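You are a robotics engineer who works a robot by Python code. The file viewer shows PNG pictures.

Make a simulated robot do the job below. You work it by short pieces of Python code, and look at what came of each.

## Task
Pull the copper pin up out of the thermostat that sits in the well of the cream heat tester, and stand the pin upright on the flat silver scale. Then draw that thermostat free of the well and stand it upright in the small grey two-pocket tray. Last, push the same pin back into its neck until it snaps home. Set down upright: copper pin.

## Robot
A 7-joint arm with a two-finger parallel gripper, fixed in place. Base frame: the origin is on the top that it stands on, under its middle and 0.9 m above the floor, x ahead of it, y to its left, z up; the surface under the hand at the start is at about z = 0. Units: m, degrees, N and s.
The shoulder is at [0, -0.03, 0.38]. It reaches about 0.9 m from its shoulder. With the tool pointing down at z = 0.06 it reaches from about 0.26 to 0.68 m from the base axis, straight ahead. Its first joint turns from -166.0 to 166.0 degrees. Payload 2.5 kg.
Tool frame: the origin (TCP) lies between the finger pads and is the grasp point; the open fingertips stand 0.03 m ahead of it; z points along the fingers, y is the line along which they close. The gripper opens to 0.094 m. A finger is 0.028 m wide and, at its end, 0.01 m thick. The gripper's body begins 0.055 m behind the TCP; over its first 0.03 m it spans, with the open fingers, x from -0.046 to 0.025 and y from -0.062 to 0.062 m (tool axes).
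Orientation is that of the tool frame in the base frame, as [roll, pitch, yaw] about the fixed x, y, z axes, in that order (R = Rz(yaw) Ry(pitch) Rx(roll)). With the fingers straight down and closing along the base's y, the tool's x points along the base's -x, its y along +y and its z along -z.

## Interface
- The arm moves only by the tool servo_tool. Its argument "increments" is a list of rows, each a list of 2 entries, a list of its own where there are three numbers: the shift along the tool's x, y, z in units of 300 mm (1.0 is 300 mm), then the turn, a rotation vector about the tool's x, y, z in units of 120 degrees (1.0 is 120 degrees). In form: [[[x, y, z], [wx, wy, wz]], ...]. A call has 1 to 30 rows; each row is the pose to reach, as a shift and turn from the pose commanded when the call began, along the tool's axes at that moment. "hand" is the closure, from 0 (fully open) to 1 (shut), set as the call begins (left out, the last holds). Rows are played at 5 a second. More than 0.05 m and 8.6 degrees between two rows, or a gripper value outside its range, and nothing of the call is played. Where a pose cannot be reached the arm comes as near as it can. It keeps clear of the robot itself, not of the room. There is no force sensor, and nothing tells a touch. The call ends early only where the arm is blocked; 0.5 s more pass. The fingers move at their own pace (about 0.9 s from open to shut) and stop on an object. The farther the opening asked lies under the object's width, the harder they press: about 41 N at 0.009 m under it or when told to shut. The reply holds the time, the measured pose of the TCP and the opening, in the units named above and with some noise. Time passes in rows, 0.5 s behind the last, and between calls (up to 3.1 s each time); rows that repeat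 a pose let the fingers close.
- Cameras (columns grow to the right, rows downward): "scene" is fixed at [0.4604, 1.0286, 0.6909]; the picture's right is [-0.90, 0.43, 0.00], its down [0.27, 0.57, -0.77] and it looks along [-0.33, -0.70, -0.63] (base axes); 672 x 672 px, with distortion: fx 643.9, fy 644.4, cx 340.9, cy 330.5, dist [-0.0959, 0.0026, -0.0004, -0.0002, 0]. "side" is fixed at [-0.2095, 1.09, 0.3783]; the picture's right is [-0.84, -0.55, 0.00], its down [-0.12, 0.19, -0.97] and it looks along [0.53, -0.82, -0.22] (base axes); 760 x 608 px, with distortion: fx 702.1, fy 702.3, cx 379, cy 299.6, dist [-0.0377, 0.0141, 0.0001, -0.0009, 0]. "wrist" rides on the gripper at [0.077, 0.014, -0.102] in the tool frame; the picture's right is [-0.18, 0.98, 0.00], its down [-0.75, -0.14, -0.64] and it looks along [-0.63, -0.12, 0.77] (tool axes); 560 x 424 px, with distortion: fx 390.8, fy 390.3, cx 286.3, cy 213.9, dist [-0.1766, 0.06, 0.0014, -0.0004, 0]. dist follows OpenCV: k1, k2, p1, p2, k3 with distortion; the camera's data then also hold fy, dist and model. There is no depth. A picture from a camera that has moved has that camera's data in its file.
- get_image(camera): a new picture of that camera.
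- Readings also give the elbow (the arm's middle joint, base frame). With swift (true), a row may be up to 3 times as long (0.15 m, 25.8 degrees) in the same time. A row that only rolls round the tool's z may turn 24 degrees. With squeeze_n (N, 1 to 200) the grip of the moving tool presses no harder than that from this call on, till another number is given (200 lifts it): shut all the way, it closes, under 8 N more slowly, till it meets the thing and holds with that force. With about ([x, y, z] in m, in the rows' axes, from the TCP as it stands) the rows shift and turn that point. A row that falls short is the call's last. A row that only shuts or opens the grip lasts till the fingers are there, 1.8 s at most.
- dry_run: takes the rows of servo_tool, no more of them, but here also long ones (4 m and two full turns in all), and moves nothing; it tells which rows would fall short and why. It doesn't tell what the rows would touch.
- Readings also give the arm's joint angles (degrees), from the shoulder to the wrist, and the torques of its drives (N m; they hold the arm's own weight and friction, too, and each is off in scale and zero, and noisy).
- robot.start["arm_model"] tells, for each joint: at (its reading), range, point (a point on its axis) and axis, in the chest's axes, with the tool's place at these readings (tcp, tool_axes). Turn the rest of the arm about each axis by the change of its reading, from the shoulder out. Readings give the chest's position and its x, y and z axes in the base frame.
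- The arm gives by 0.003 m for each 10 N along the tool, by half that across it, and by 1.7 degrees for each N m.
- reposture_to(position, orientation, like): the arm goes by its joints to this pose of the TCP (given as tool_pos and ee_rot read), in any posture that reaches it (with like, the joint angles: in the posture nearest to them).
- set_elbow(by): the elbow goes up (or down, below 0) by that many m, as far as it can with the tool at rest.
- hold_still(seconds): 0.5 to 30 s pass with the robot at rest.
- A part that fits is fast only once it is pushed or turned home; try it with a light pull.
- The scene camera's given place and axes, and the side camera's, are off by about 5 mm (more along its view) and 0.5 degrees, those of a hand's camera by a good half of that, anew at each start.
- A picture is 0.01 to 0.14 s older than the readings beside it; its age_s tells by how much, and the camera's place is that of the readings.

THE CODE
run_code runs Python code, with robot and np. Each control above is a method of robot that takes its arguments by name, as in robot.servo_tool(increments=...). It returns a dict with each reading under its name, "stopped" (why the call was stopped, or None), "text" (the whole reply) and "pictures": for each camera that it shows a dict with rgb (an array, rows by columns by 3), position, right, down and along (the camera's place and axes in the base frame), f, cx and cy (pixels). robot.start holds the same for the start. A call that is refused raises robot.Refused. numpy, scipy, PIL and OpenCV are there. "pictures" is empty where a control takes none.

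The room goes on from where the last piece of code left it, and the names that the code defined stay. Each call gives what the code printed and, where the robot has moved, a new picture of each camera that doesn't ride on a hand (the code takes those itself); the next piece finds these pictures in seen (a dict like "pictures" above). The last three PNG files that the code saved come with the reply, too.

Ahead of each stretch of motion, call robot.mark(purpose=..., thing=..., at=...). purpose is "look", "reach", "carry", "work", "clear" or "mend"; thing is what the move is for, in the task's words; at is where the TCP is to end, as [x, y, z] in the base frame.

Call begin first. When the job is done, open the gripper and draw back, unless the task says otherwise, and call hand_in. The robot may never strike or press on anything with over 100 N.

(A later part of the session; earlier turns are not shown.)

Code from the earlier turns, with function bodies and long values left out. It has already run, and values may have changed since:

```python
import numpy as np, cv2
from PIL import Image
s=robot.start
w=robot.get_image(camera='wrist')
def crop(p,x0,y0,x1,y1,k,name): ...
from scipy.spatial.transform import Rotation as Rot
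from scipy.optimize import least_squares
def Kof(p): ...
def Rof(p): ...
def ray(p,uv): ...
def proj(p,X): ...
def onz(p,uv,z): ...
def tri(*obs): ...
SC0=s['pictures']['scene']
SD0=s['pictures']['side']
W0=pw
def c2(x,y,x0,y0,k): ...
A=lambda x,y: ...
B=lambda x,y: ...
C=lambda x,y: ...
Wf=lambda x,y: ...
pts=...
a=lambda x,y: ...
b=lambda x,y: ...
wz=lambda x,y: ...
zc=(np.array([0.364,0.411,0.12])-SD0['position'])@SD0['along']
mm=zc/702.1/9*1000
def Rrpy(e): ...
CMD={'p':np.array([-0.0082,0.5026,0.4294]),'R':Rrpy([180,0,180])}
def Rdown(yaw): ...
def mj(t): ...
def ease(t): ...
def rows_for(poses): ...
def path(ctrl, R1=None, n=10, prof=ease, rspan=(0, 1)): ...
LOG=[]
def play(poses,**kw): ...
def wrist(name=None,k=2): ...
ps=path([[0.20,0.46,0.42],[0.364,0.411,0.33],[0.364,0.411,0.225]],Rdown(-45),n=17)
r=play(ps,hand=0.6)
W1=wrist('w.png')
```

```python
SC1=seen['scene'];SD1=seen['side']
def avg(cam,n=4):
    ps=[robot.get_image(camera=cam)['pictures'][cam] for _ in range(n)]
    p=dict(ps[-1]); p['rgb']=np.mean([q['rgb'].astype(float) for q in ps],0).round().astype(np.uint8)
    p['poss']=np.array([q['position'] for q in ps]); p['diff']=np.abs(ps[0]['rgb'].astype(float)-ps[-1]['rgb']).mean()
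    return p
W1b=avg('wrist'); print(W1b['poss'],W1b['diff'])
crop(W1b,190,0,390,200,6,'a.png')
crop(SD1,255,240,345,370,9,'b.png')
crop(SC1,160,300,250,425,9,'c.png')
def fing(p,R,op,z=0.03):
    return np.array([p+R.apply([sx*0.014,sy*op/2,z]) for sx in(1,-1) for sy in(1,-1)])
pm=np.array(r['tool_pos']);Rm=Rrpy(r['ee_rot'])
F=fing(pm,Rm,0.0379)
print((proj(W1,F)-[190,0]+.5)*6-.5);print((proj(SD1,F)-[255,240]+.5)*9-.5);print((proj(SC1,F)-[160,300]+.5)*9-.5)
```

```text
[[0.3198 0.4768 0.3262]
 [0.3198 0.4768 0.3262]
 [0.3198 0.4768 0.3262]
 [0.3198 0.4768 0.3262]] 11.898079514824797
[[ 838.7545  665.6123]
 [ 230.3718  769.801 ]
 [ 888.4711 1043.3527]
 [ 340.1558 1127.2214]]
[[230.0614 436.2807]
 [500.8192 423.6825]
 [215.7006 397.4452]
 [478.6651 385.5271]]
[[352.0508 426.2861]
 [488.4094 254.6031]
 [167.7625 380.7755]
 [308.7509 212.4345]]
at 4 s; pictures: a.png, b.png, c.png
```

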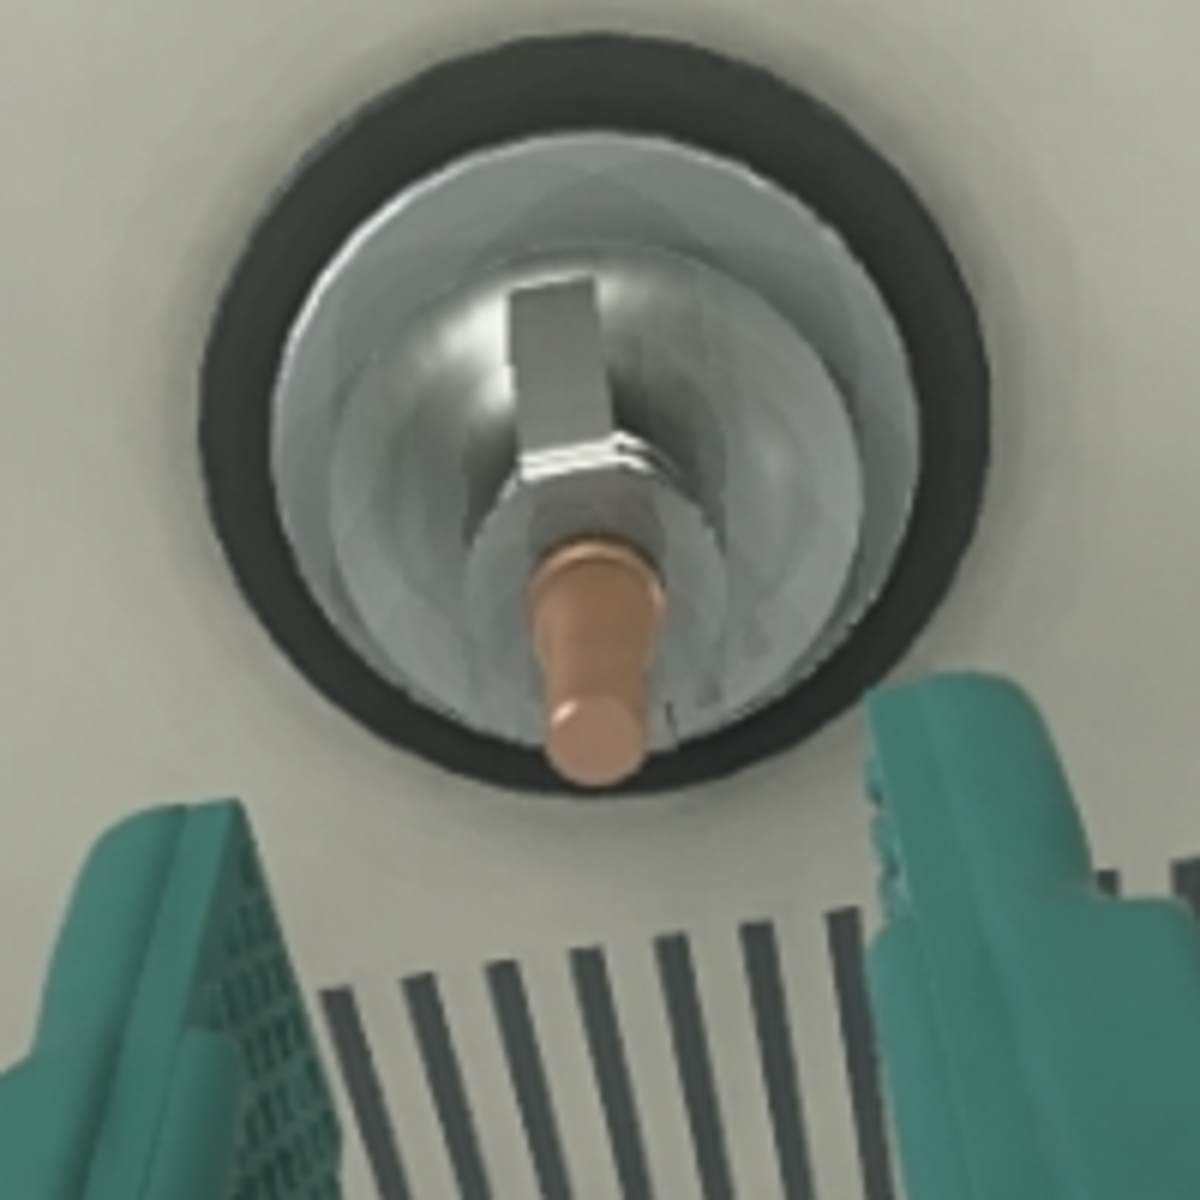

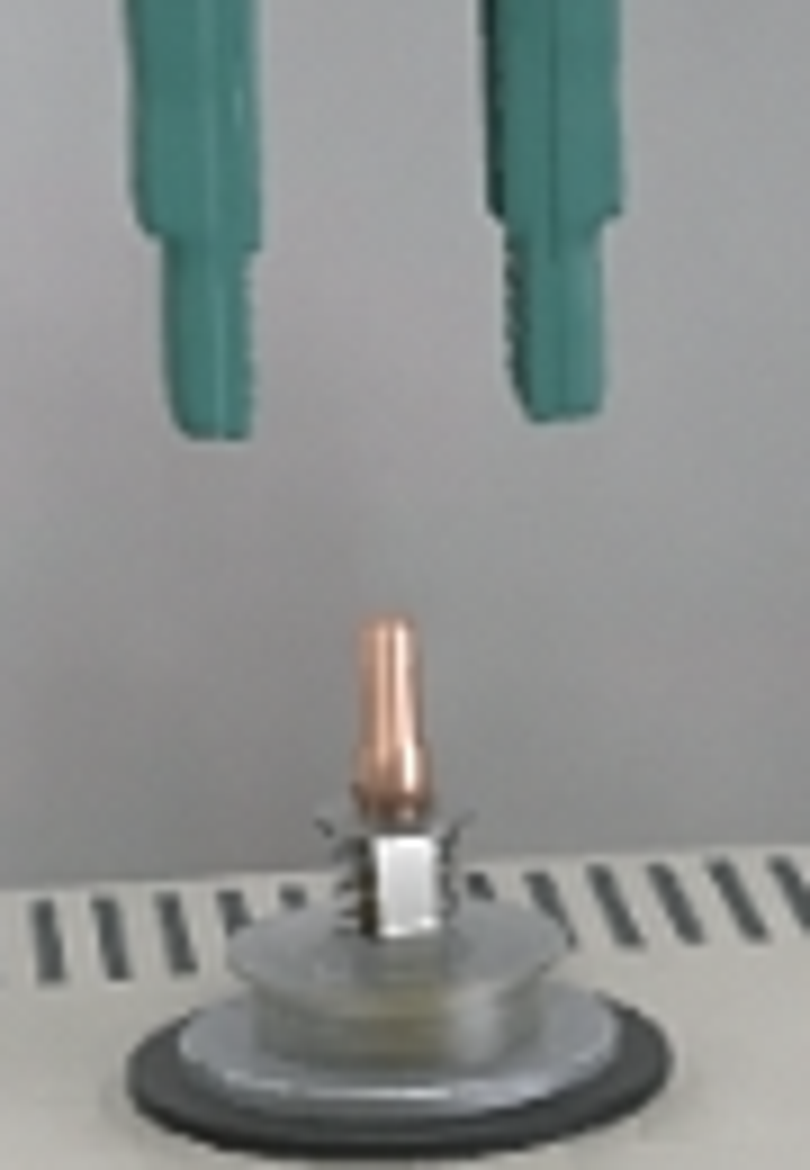

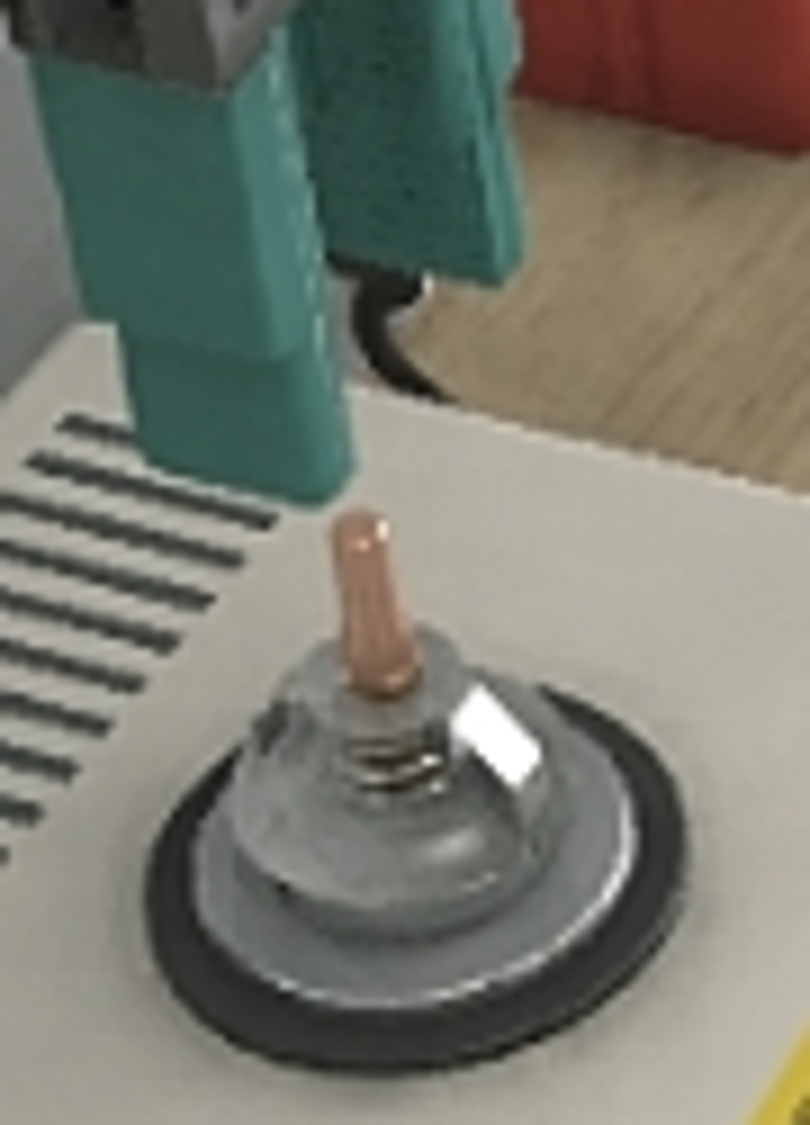

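```python
for P,rr in((W0,s),(W1,r)):
    R=Rrpy(rr['ee_rot']);print(R.inv().apply(P['position']-np.array(rr['tool_pos'])),R.inv().apply(P['along']),R.inv().apply(P['right']))
def mosaic(items,name,k=10,h=16):
    ims=[]
    for p,(u,v) in items:
        u=int(round(u));v=int(round(v))
        pad=np.pad(p['rgb'],((h,h),(h,h),(0,0)))
        t=pad[v:v+2*h,u:u+2*h]
        t=np.array(Image.fromarray(t).resize((2*h*k,2*h*k),Image.BICUBIC)).copy()
        for i in range(0,2*h,4):
            uu=u-h+i; vv=v-h+i
            cv2.line(t,(i*k+k//2,0),(i*k+k//2,8),(255,255,0),1); cv2.line(t,(0,i*k+k//2),(8,i*k+k//2),(255,255,0),1)
            if i%8==0 and i>0:
                cv2.putText(t,str(uu),(i*k-10,22),0,0.4,(255,255,0),1); cv2.putText(t,str(vv),(10,i*k+k//2+4),0,0.4,(255,255,0),1)
        cv2.circle(t,(h*k+k//2,h*k+k//2),2,(255,0,0),-1)
        ims.append(t)
    while len(ims)%4: ims.append(np.zeros_like(ims[0]))
    Image.fromarray(np.vstack([np.hstack(ims[i:i+4]) for i in range(0,len(ims),4)])).save(name)
mosaic([(W0,(409,104)),(W0,(161,146)),(W0,(184,200)),(W0,(410,167)),(W1b,(334,115)),(W1b,(229,133)),(W1b,(247,189)),(W1b,(289,123))],'a.png')
crop(SD0,515,60,615,130,10,'b.png');crop(SC0,470,90,580,190,9,'c.png')
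F0=fing(np.array(s['tool_pos']),Rrpy(s['ee_rot']),0.094)
print(proj(W0,F0));print((proj(SD0,F0)-[515,60]+.5)*10-.5);print((proj(SC0,F0)-[470,90]+.5)*9-.5)
```

```text
[ 0.0778  0.0129 -0.1   ] [-0.6323 -0.1176  0.7657] [-0.1835  0.9831 -0.0006]
[ 0.0765  0.0146 -0.1006] [-0.6314 -0.1166  0.7666] [-0.1835  0.983  -0.0017]
[[411.7525 101.8468]
 [163.4873 143.5141]
 [411.5199 165.8851]
 [187.4242 199.6823]]
[[448.504  511.2304]
 [806.5104 549.0872]
 [103.9971 517.9558]
 [496.4803 553.8436]]
[[780.9775 667.9869]
 [305.7537 385.4742]
 [596.9296 708.4851]
 [130.1997 418.9765]]
at 4 s; pictures: a.png, b.png, c.png
```

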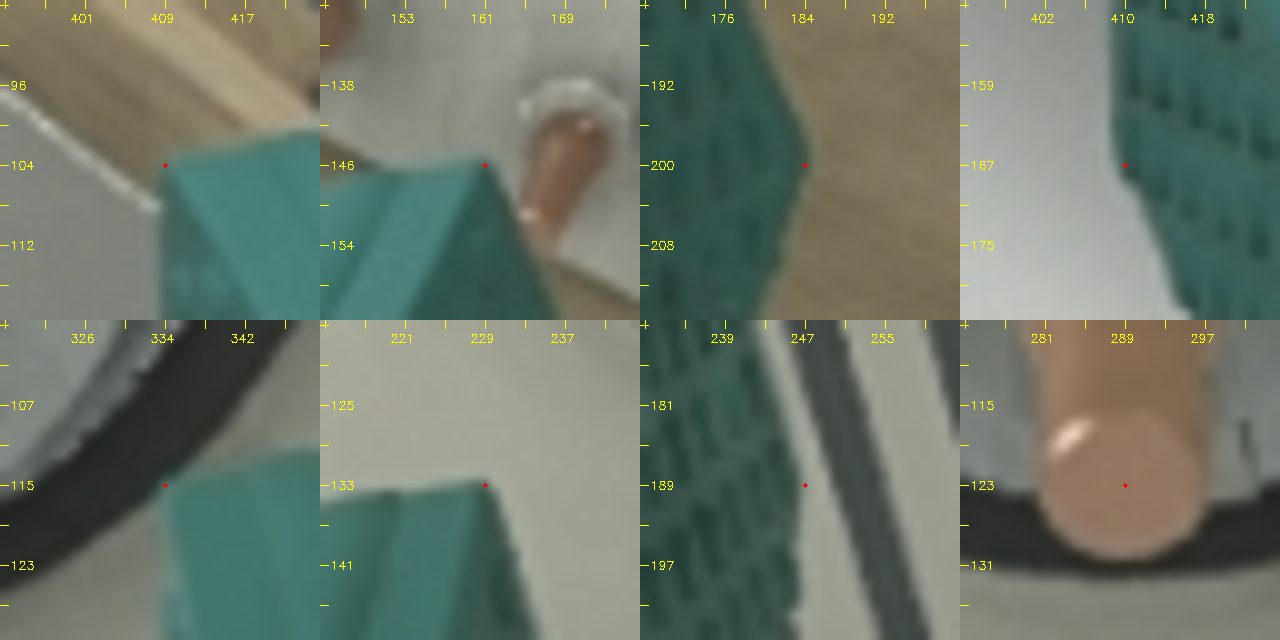

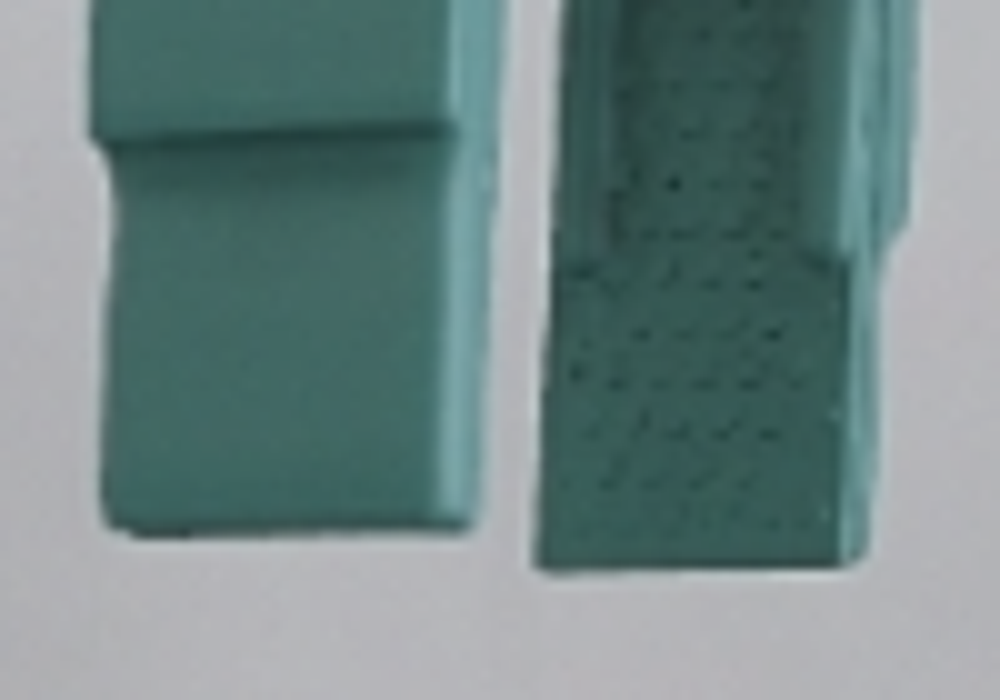

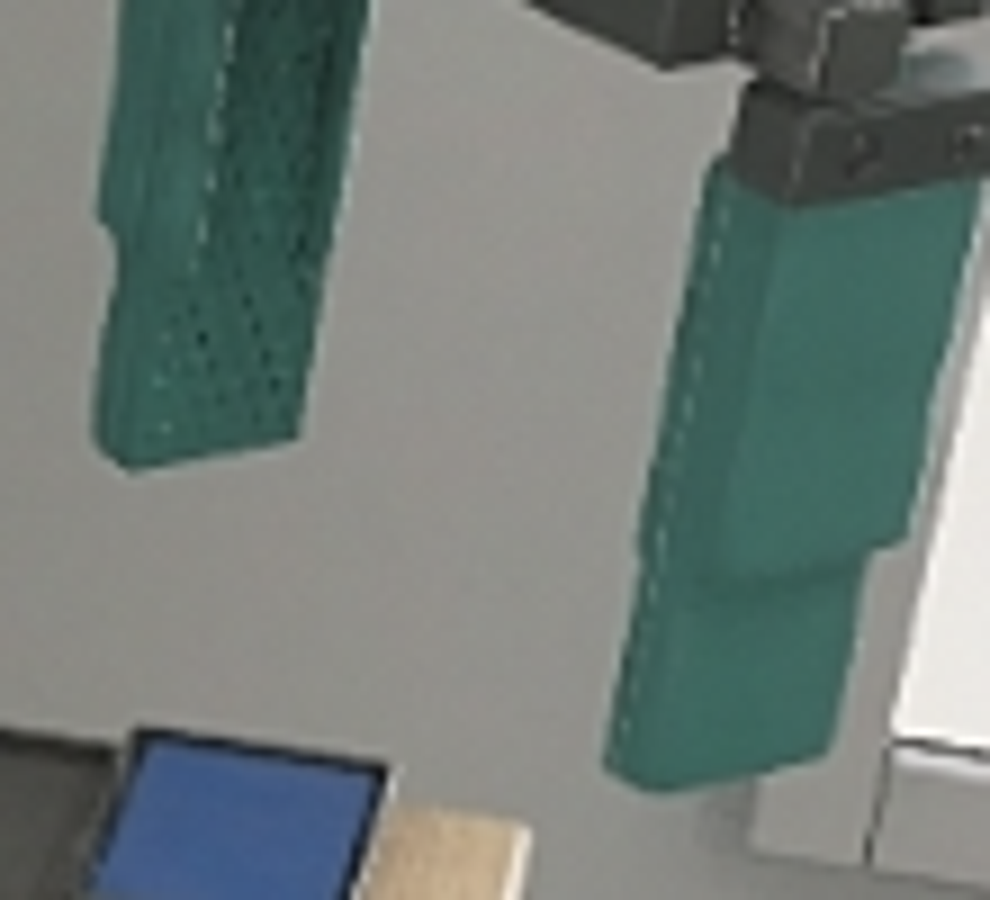

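```python
M0p=np.array([0.0771,0.0139,-0.1012])
_al=np.array([-0.632,-0.117,0.766]);_ri=np.array([-0.1835,0.983,0]);_dn=np.cross(_al,_ri)
M0R=Rof({'right':_ri,'down':_dn,'along':_al})   # tool->cam
def toolpose(P):
    R=Rof(P).T@M0R; return np.array(P['position'])-R@M0p,Rot.from_matrix(R)
for P in (W0,W1):
    p,R=toolpose(P);print(p,R.as_euler('xyz',degrees=True))
def kind(P): return {643.9:0,702.1:1,390.8:2}[P['f']]
def corr(P,X):
    d=X[6*kind(P):6*kind(P)+6]; R=Rof(P); q=dict(P)
    q['position']=np.array(P['position'])+R.T@d[:3]; R2=Rot.from_rotvec(d[3:]).as_matrix()@R
    q['right'],q['down'],q['along']=R2; return q
PTS={k:[(P,uv,0.5) for P,uv in v] for k,v in pts.items() if k not in('ptop1',)}
w1=lambda x,y:(W1,c2(x,y,190,0,6)); b1=lambda x,y:(SD1,c2(x,y,255,240,9)); c1=lambda x,y:(SC1,c2(x,y,160,300,9))
PTS['pintop']=[(W1,(288.7,122.8),0.3),(*b1(388,622),0.3),(*c1(358,528),0.3)]
PTS['strut_knee']=[(*w1(552,284),1),(*b1(409,936),0.7),(*c1(530,768),0.7),(*wz(645,533),0.7)]
PTS['strut_top']=[(*w1(567,450),1),(*b1(404,840),0.7),(*c1(466,704),0.7),(*wz(626,594),0.7)]
# finger corners: (picture, uv, wrist picture of that moment, opening, sx, sy, sigma)
FO=[(W0,(408.5,103.5),W0,.094,1,1,.4),(W0,(161.2,145.3),W0,.094,1,-1,.4),(W0,(184.5,199),W0,.094,-1,-1,.8),(W0,(409,166.5),W0,.094,-1,1,.8),
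(W1,(333.6,114.7),W1,.0377,1,1,.4),(W1,(229.3,132.3),W1,.0377,1,-1,.4),(W1,(246.8,188),W1,.0377,-1,-1,.8),
(SD0,c2(840,568,515,60,10),W0,.094,1,-1,.5),(SD0,c2(533,574,515,60,10),W0,.094,-1,-1,.5),
(SC0,c2(300,438,470,90,9),W0,.094,1,-1,.5),(SC0,c2(130,472,470,90,9),W0,.094,-1,-1,.5),(SC0,c2(603,768,470,90,9),W0,.094,-1,1,.7),
(*b1(250,438),W1,.0377,1,1,.4),(*b1(527,422),W1,.0377,1,-1,.5),(*c1(355,470),W1,.0377,1,1,.6),(*c1(497,287),W1,.0377,1,-1,.5)]
CIRC={}
def BA(verbose=True):
    global X,PT
    names=list(PTS); x0=np.r_[np.zeros(18),0.014,0,np.concatenate([tri(*[(P,uv) for P,uv,_ in PTS[k]])[0] for k in names])]
    def res(x,det=False):
        out=[];D={};cache={}
        def cc(P):
            if id(P) not in cache: cache[id(P)]=corr(P,x)
            return cache[id(P)]
        for i,k in enumerate(names):
            D[k]=[]
            for P,uv,sg in PTS[k]:
                e=proj(cc(P),x[20+3*i:23+3*i])-np.array(uv); out+=list(e/sg); D[k].append(e.round(1))
        D['F']=[]
        for P,uv,Wp,op,sx,sy,sg in FO:
            p,R=toolpose(Wp); e=proj(cc(P),p+R.apply([sx*x[18],sy*(op/2+x[19]),0.03]))-np.array(uv); out+=list(e/sg); D['F'].append(e.round(1))
        for j,(sp,sr) in enumerate([(.005,.5),(.005,.5),(.003,.3)]):
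            out+=list(x[6*j:6*j+3]/sp)+list(np.degrees(x[6*j+3:6*j+6])/sr)
        out+=[(x[18]-.014)/.0007,x[19]/.0005]
        return D if det else np.array(out)
    sol=least_squares(res,x0,x_scale=0.003,loss='soft_l1',f_scale=2); X=sol.x
    PT={k:X[20+3*i:23+3*i] for i,k in enumerate(names)}
    if verbose:
        for j in range(3): print('cam',j,X[6*j:6*j+3]*1000,np.degrees(X[6*j+3:6*j+6]))
        print('finger',X[18:20]);D=res(X,True)
        for k in names: print(k,PT[k],*D[k])
        print(*D['F'])
BA()
p,R=toolpose(W1);print('pin in tool',R.inv().apply(PT['pintop']-p))
```

```text
[-0.0084  0.5018  0.4286] [179.9906  -0.066  179.9797]
[0.3642 0.4127 0.2247] [-179.8822   -0.2358  135.1797]
cam 0 [-3.0134 -2.6464 -4.4545] [-0.1493 -0.1418  0.13  ]
cam 1 [-0.5212 -0.3085 -4.1683] [ 0.058   0.2331 -0.0512]
cam 2 [-0.2483 -1.151  -2.4108] [ 0.1325 -0.0958  0.0091]
finger [0.0138 0.0009]
pocketA [0.1702 0.4597 0.0166] [-0.5 -0.4] [0.  0.1] [ 0.4 -0.4]
pocketB [0.1141 0.5052 0.0168] [-0.3 -0.2] [0.  0.1] [ 0.2 -0.2]
blue1 [0.0744 0.3659 0.0172] [ 0.1 -0.1] [0.1 0.1] [0.  0.2]
blue2 [-0.0275  0.2645  0.0186] [0.2 0.1] [-0.2  0. ] [-0.2  0. ]
neck1 [0.0238 0.4161 0.0411] [0.3 0. ] [-0.2  0.1] [-0.2  0.1]
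neck2 [0.0241 0.3148 0.0413] [-0.   0.1] [ 0.  -0.1] [-0. -0.]
neck3 [-0.0272  0.3653  0.0409] [-0.1  0. ] [-0.3 -0.1] [-0.1 -0.3]
hole [0.0484 0.1704 0.0158] [-0.3  0.1] [ 0.3 -0.2] [ 0.2 -0.1]
tc1 [0.2186 0.467  0.015 ] [0.8 0.1] [-0.5  0. ] [-0.9  0.3]
tc2 [0.1087 0.5547 0.0151] [0.  0.3] [ 0.3 -0. ] [0.1 0.3]
tc3 [0.0637 0.5011 0.0154] [0.4 0. ] [0.2 0.2] [-0.   0.8]
tc4 [0.1743 0.4124 0.0153] [-0.  -0.2] [0.  0.1] [0.1 0.1]
tare [0.232  0.5071 0.018 ] [-0.1  0. ] [-0.1 -0.1] [-0.  -0.4]
pintop [0.3658 0.4115 0.1632] [-0.1 -0.1] [-0.1  0. ] [-0.3 -0.1]
strut_knee [0.3496 0.4282 0.1236] [-0.5  1.6] [-0.2 -0.6] [0.7 0.8] [ 1.5 -0.8]
strut_top [0.3566 0.4206 0.1339] [-0.3 -0.3] [-0.3  0.1] [-0.2 -0.1] [-0.2  0.2]
[0.4 0.2] [-0.1 -0.3] [-0.1  0.1] [-0.2 -1.1] [-0.3  0.1] [ 0.3 -0.1] [0.2 1.3] [-0.2 -0. ] [ 0.2 -0.2] [0.1 0.1] [-0.  -0.1] [-0.2  0.1] [ 0.2 -0.1] [0.7 0.3] [ 0.1 -0.2] [0.1 0.2]
pin in tool [-0.0022  0.0003  0.0615]
at 4 s; pictures: none, as the robot has not moved
```

```python
robot.mark(purpose='reach',thing='copper pin',at=[0.3658,0.4115,0.177])
def rep(P):
    p,R=toolpose(P); print('  tool by cam',p,R.as_euler('xyz',degrees=True),'err',(p-CMD['p'])*1000); return p,R
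r=play(path([[0.3656,0.4100,0.20],[0.3656,0.4100,0.1772]],n=6),hand=0.78)
W2=avg('wrist');p,R=rep(W2)
print('pin in tool',R.inv().apply(PT['pintop']-p), (proj(corr(W2,X),PT['pintop'])-[190,60]+.5)*6-.5)
crop(W2,190,60,390,260,6,'a.png')
SD2=avg('side');SC2=avg('scene')
crop(SD2,255,270,345,370,9,'b.png')
crop(SC2,160,325,250,425,9,'c.png')
```

```text
cmd [0.3656 0.41   0.1772] | got [0.365, 0.4099, 0.1769] [-179.8, -0.1, 135.2] open 0.0212 stopped None t 5.5
  q [-44.0, 52.2, 10.2, 81.4, -10.8, 47.6, 102.5] tau [0.88, -21.41, 2.15, -3.84, 0.0, 0.15, -0.13]
  tool by cam [0.3659 0.4094 0.1754] [-179.7151   -0.2225  135.1542] err [ 0.3286 -0.6055 -1.8283]
pin in tool [0.0015 0.0014 0.0121] [606.859  700.1752]
at 6 s; pictures: scene, side, a.png, b.png, c.png
```

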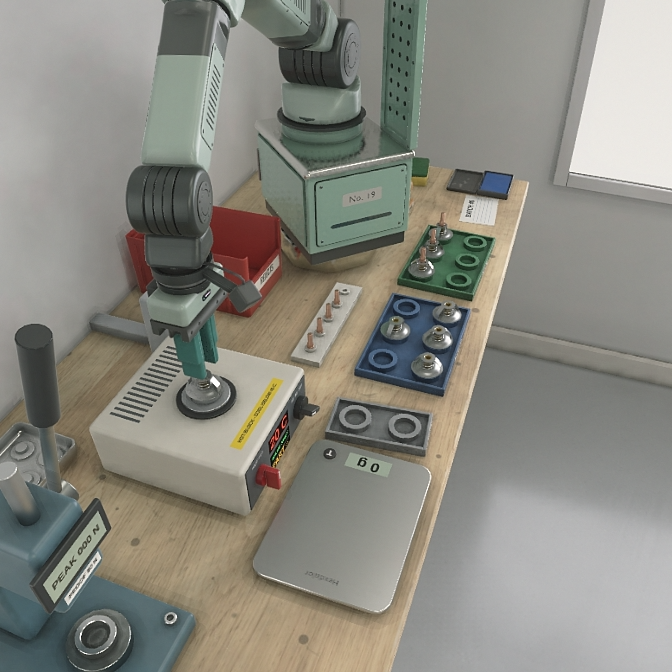

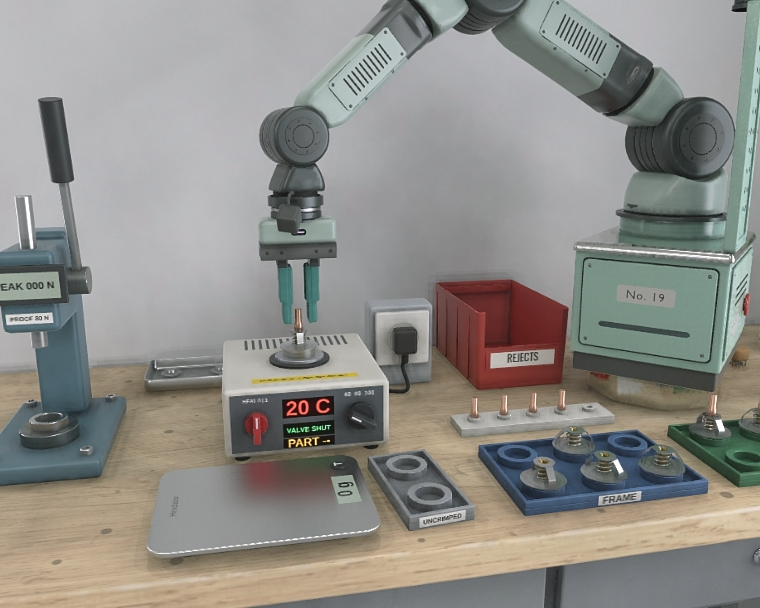

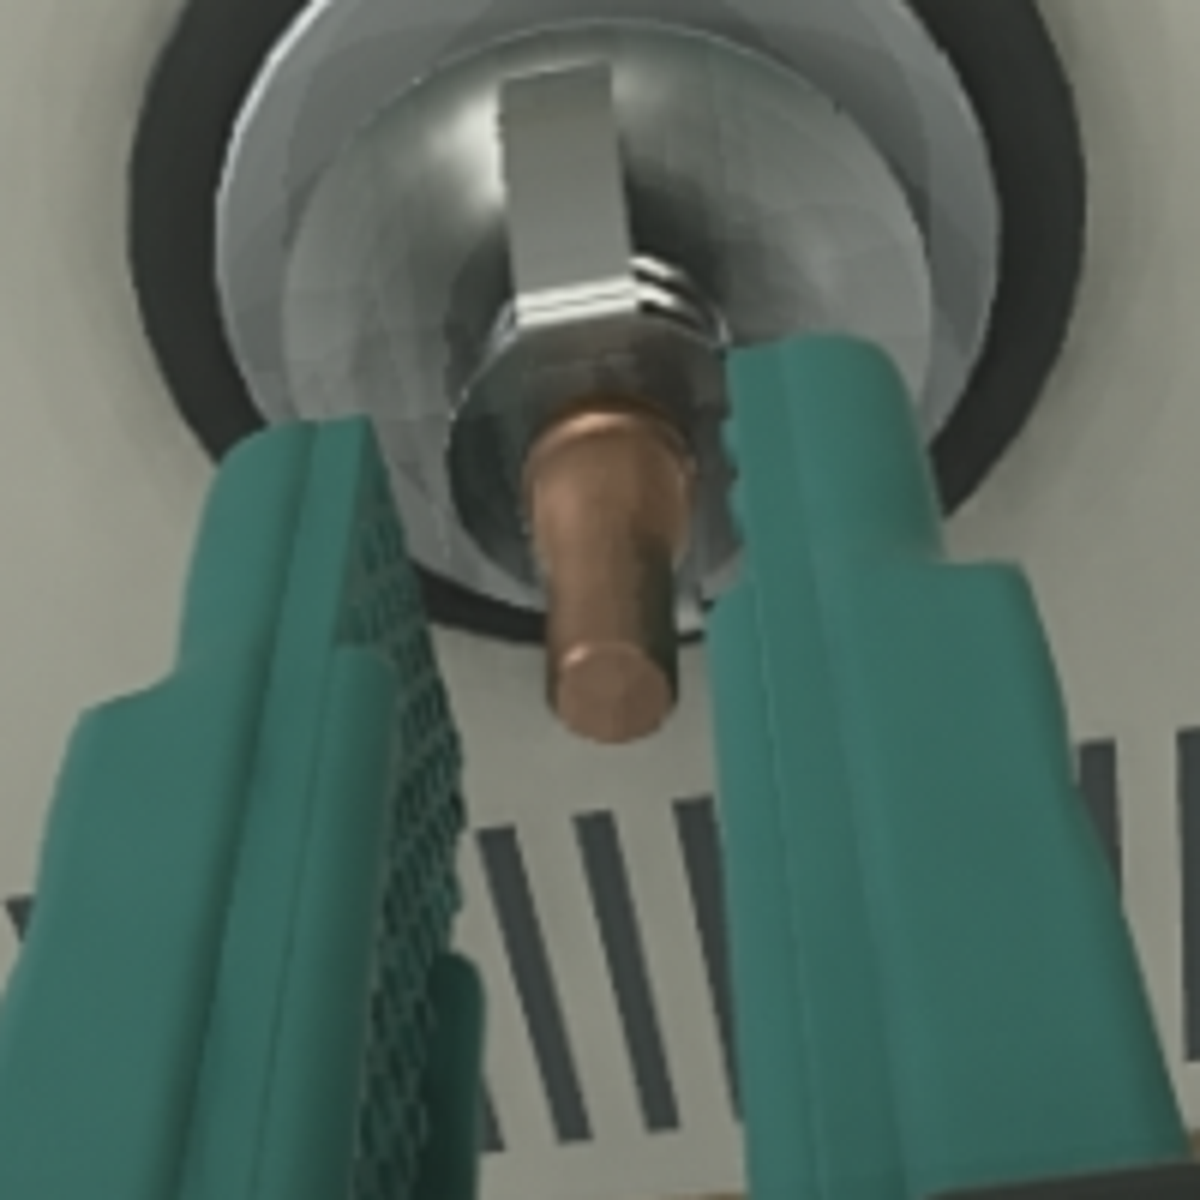

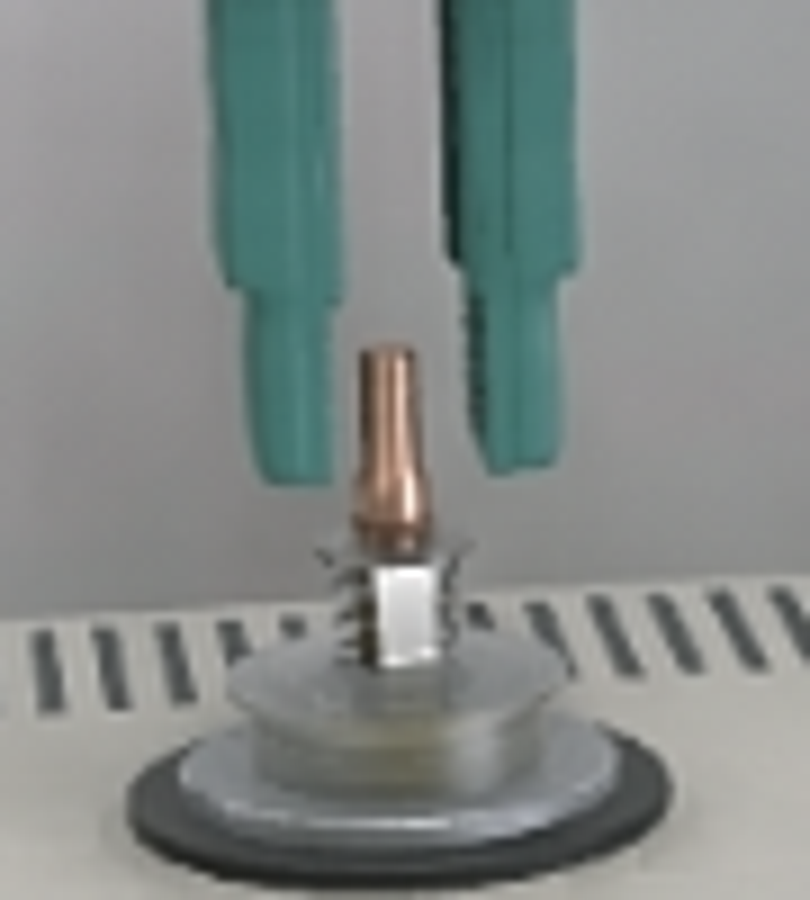

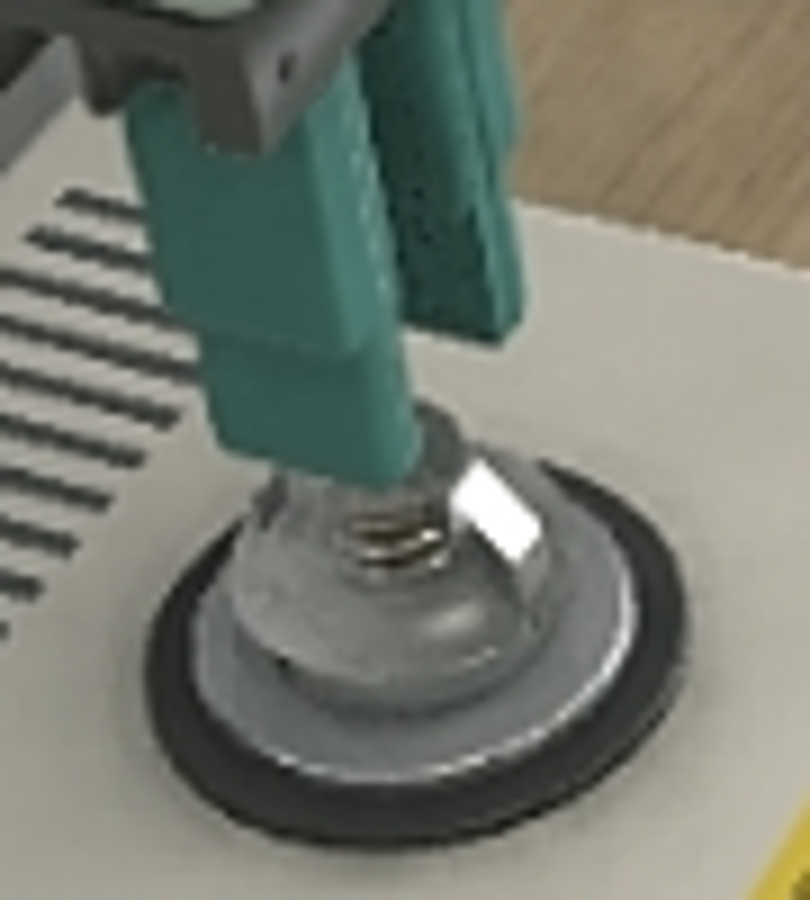

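```python
robot.mark(purpose='reach',thing='copper pin',at=[0.3658,0.4115,0.1765])
r=play(path([[0.3656,0.4119,0.1778]],n=2))
W3=wrist();p,R=rep(W3)
pin_t=R.inv().apply(PT['pintop']-p);print('pin in tool',pin_t)
if abs(pin_t[1])<0.0008:
    r=play([(CMD['p'],CMD['R'])],hand=1.0)
W3=avg('wrist');p,R=rep(W3)
print('pin in tool',R.inv().apply(PT['pintop']-p), (proj(corr(W3,X),PT['pintop'])-[190,60]+.5)*6-.5)
crop(W3,190,60,390,260,6,'a.png')
SD3=avg('side')
crop(SD3,255,270,345,370,9,'b.png')
```

```text
cmd [0.3656 0.4119 0.1778] | got [0.3651, 0.4114, 0.1774] [-179.8, -0.2, 135.2] open 0.0212 stopped None t 6.2
  q [-44.2, 52.3, 10.2, 81.0, -10.7, 47.8, 102.5] tau [0.67, -21.6, 2.23, -4.33, 0.0, 0.27, -0.03]
  tool by cam [0.3655 0.4106 0.1767] [-179.8822   -0.1487  135.0698] err [-0.0653 -1.2539 -1.0709]
pin in tool [0.0004 0.0008 0.0135]
cmd [0.3656 0.4119 0.1778] | got [0.3652, 0.4115, 0.1774] [-179.9, -0.2, 135.2] open 0.0067 stopped None t 7.0
  q [-44.2, 52.3, 10.2, 81.0, -10.7, 47.7, 102.6] tau [0.96, -21.13, 2.42, -3.58, 0.1, 0.29, -0.08]
  tool by cam [0.3656 0.4107 0.1767] [-179.903    -0.1402  135.0633] err [-0.0363 -1.2436 -1.0647]
pin in tool [0.0004 0.0008 0.0135] [598.8336 704.2373]
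at 7 s; pictures: scene, side, a.png, b.png
```

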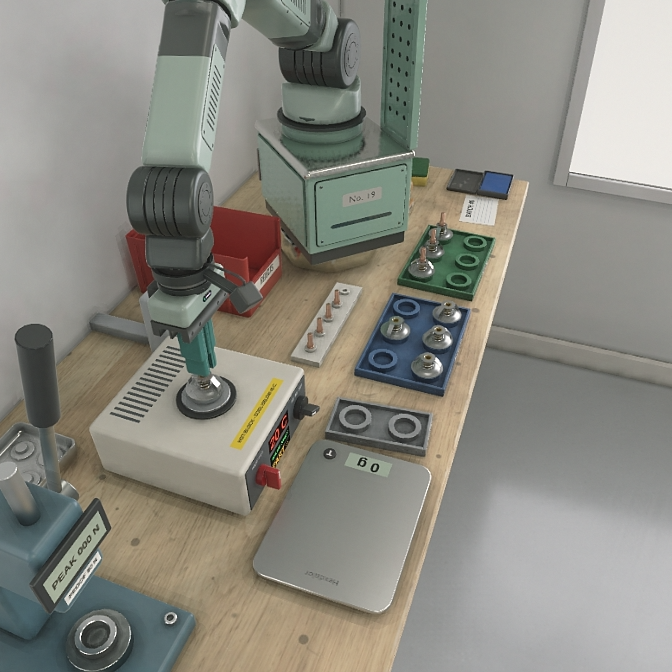

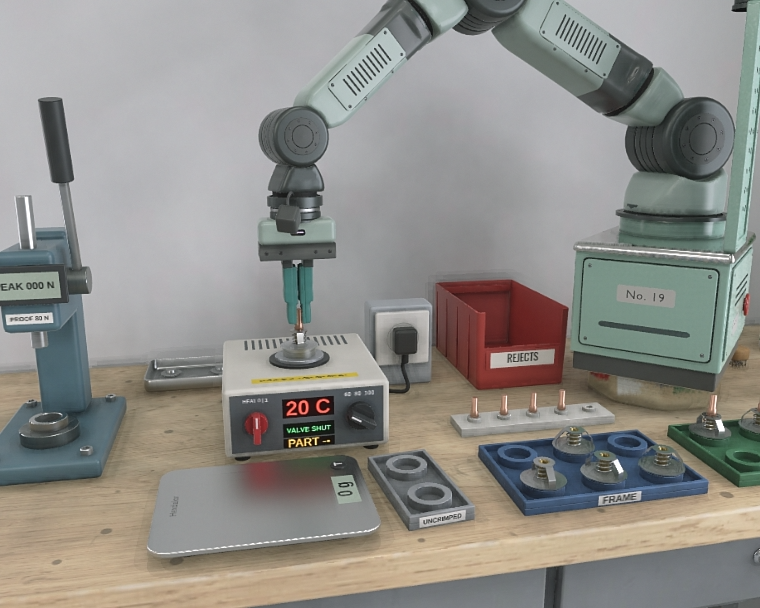

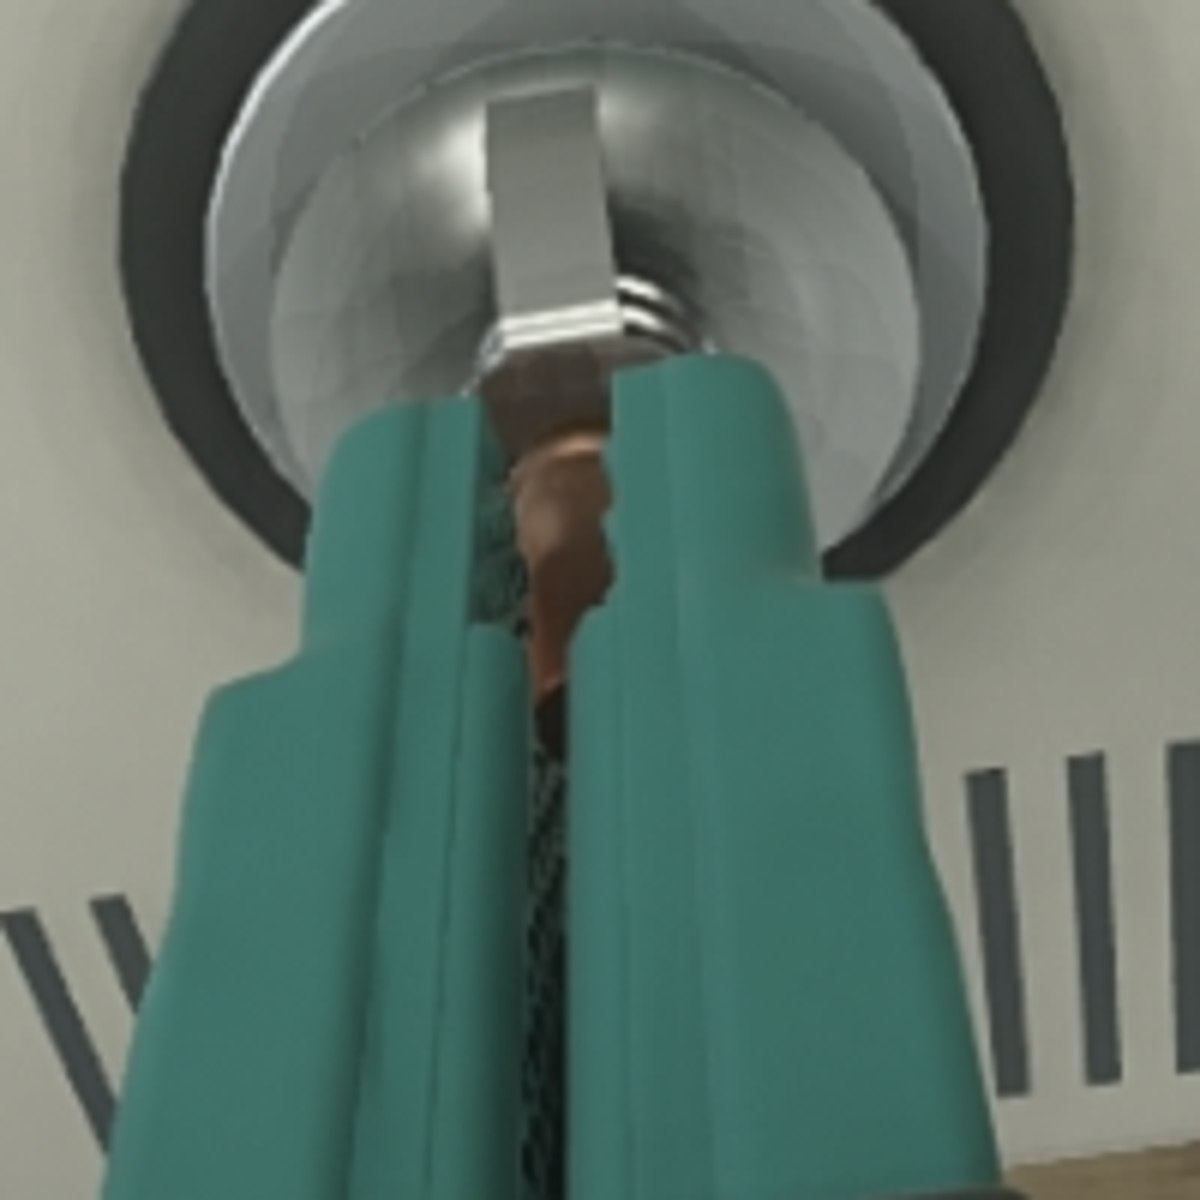

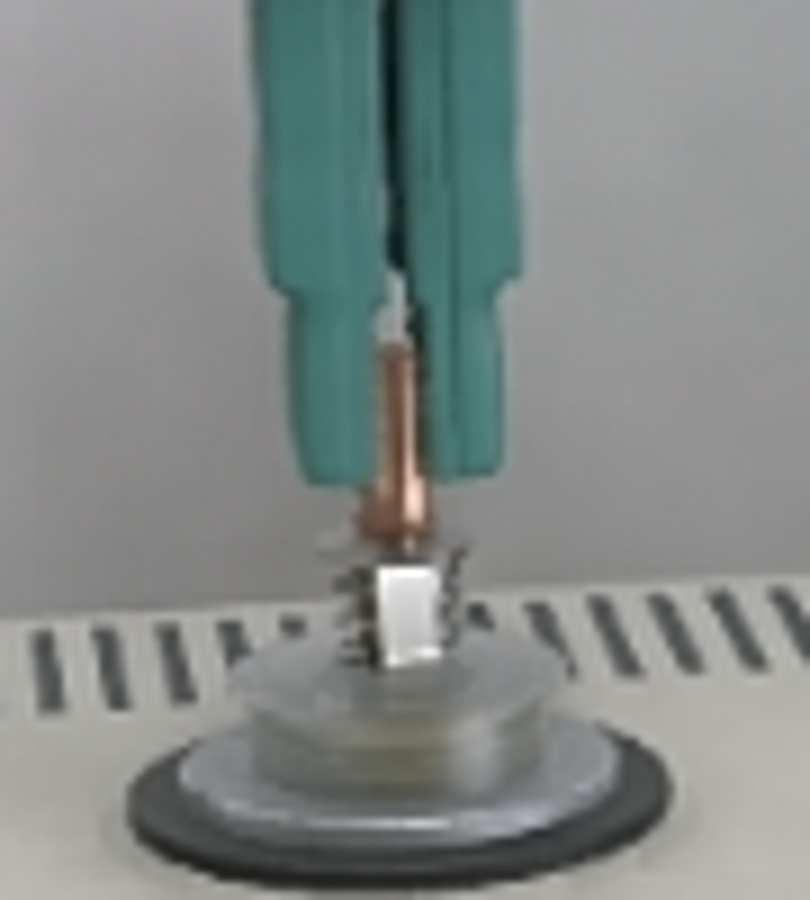

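```python
robot.mark(purpose='work',thing='copper pin',at=[0.3658,0.4115,0.222])
r=play(path([[0.3656,0.4122,0.223]],n=10,prof=mj))
W4=avg('wrist');p,R=rep(W4)
crop(W4,190,0,390,200,6,'a.png')
SD4=avg('side');SC4=avg('scene')
crop(SD4,255,250,345,370,9,'b.png')
crop(SC4,160,305,250,425,9,'c.png')
```

```text
cmd [0.3656 0.4122 0.223 ] | got [0.3663, 0.4137, 0.2234] [-179.8, -0.2, 135.2] open 0.0067 stopped None t 9.3
  q [-44.0, 48.3, 10.6, 80.0, -9.7, 52.7, 101.8] tau [1.45, -21.34, 2.37, -4.38, 0.04, 0.19, -0.15]
  tool by cam [0.3654 0.4119 0.2214] [-179.7348   -0.1724  135.1166] err [-0.2262 -0.2724 -1.5661]
at 9 s; pictures: scene, side, a.png, b.png, c.png
```

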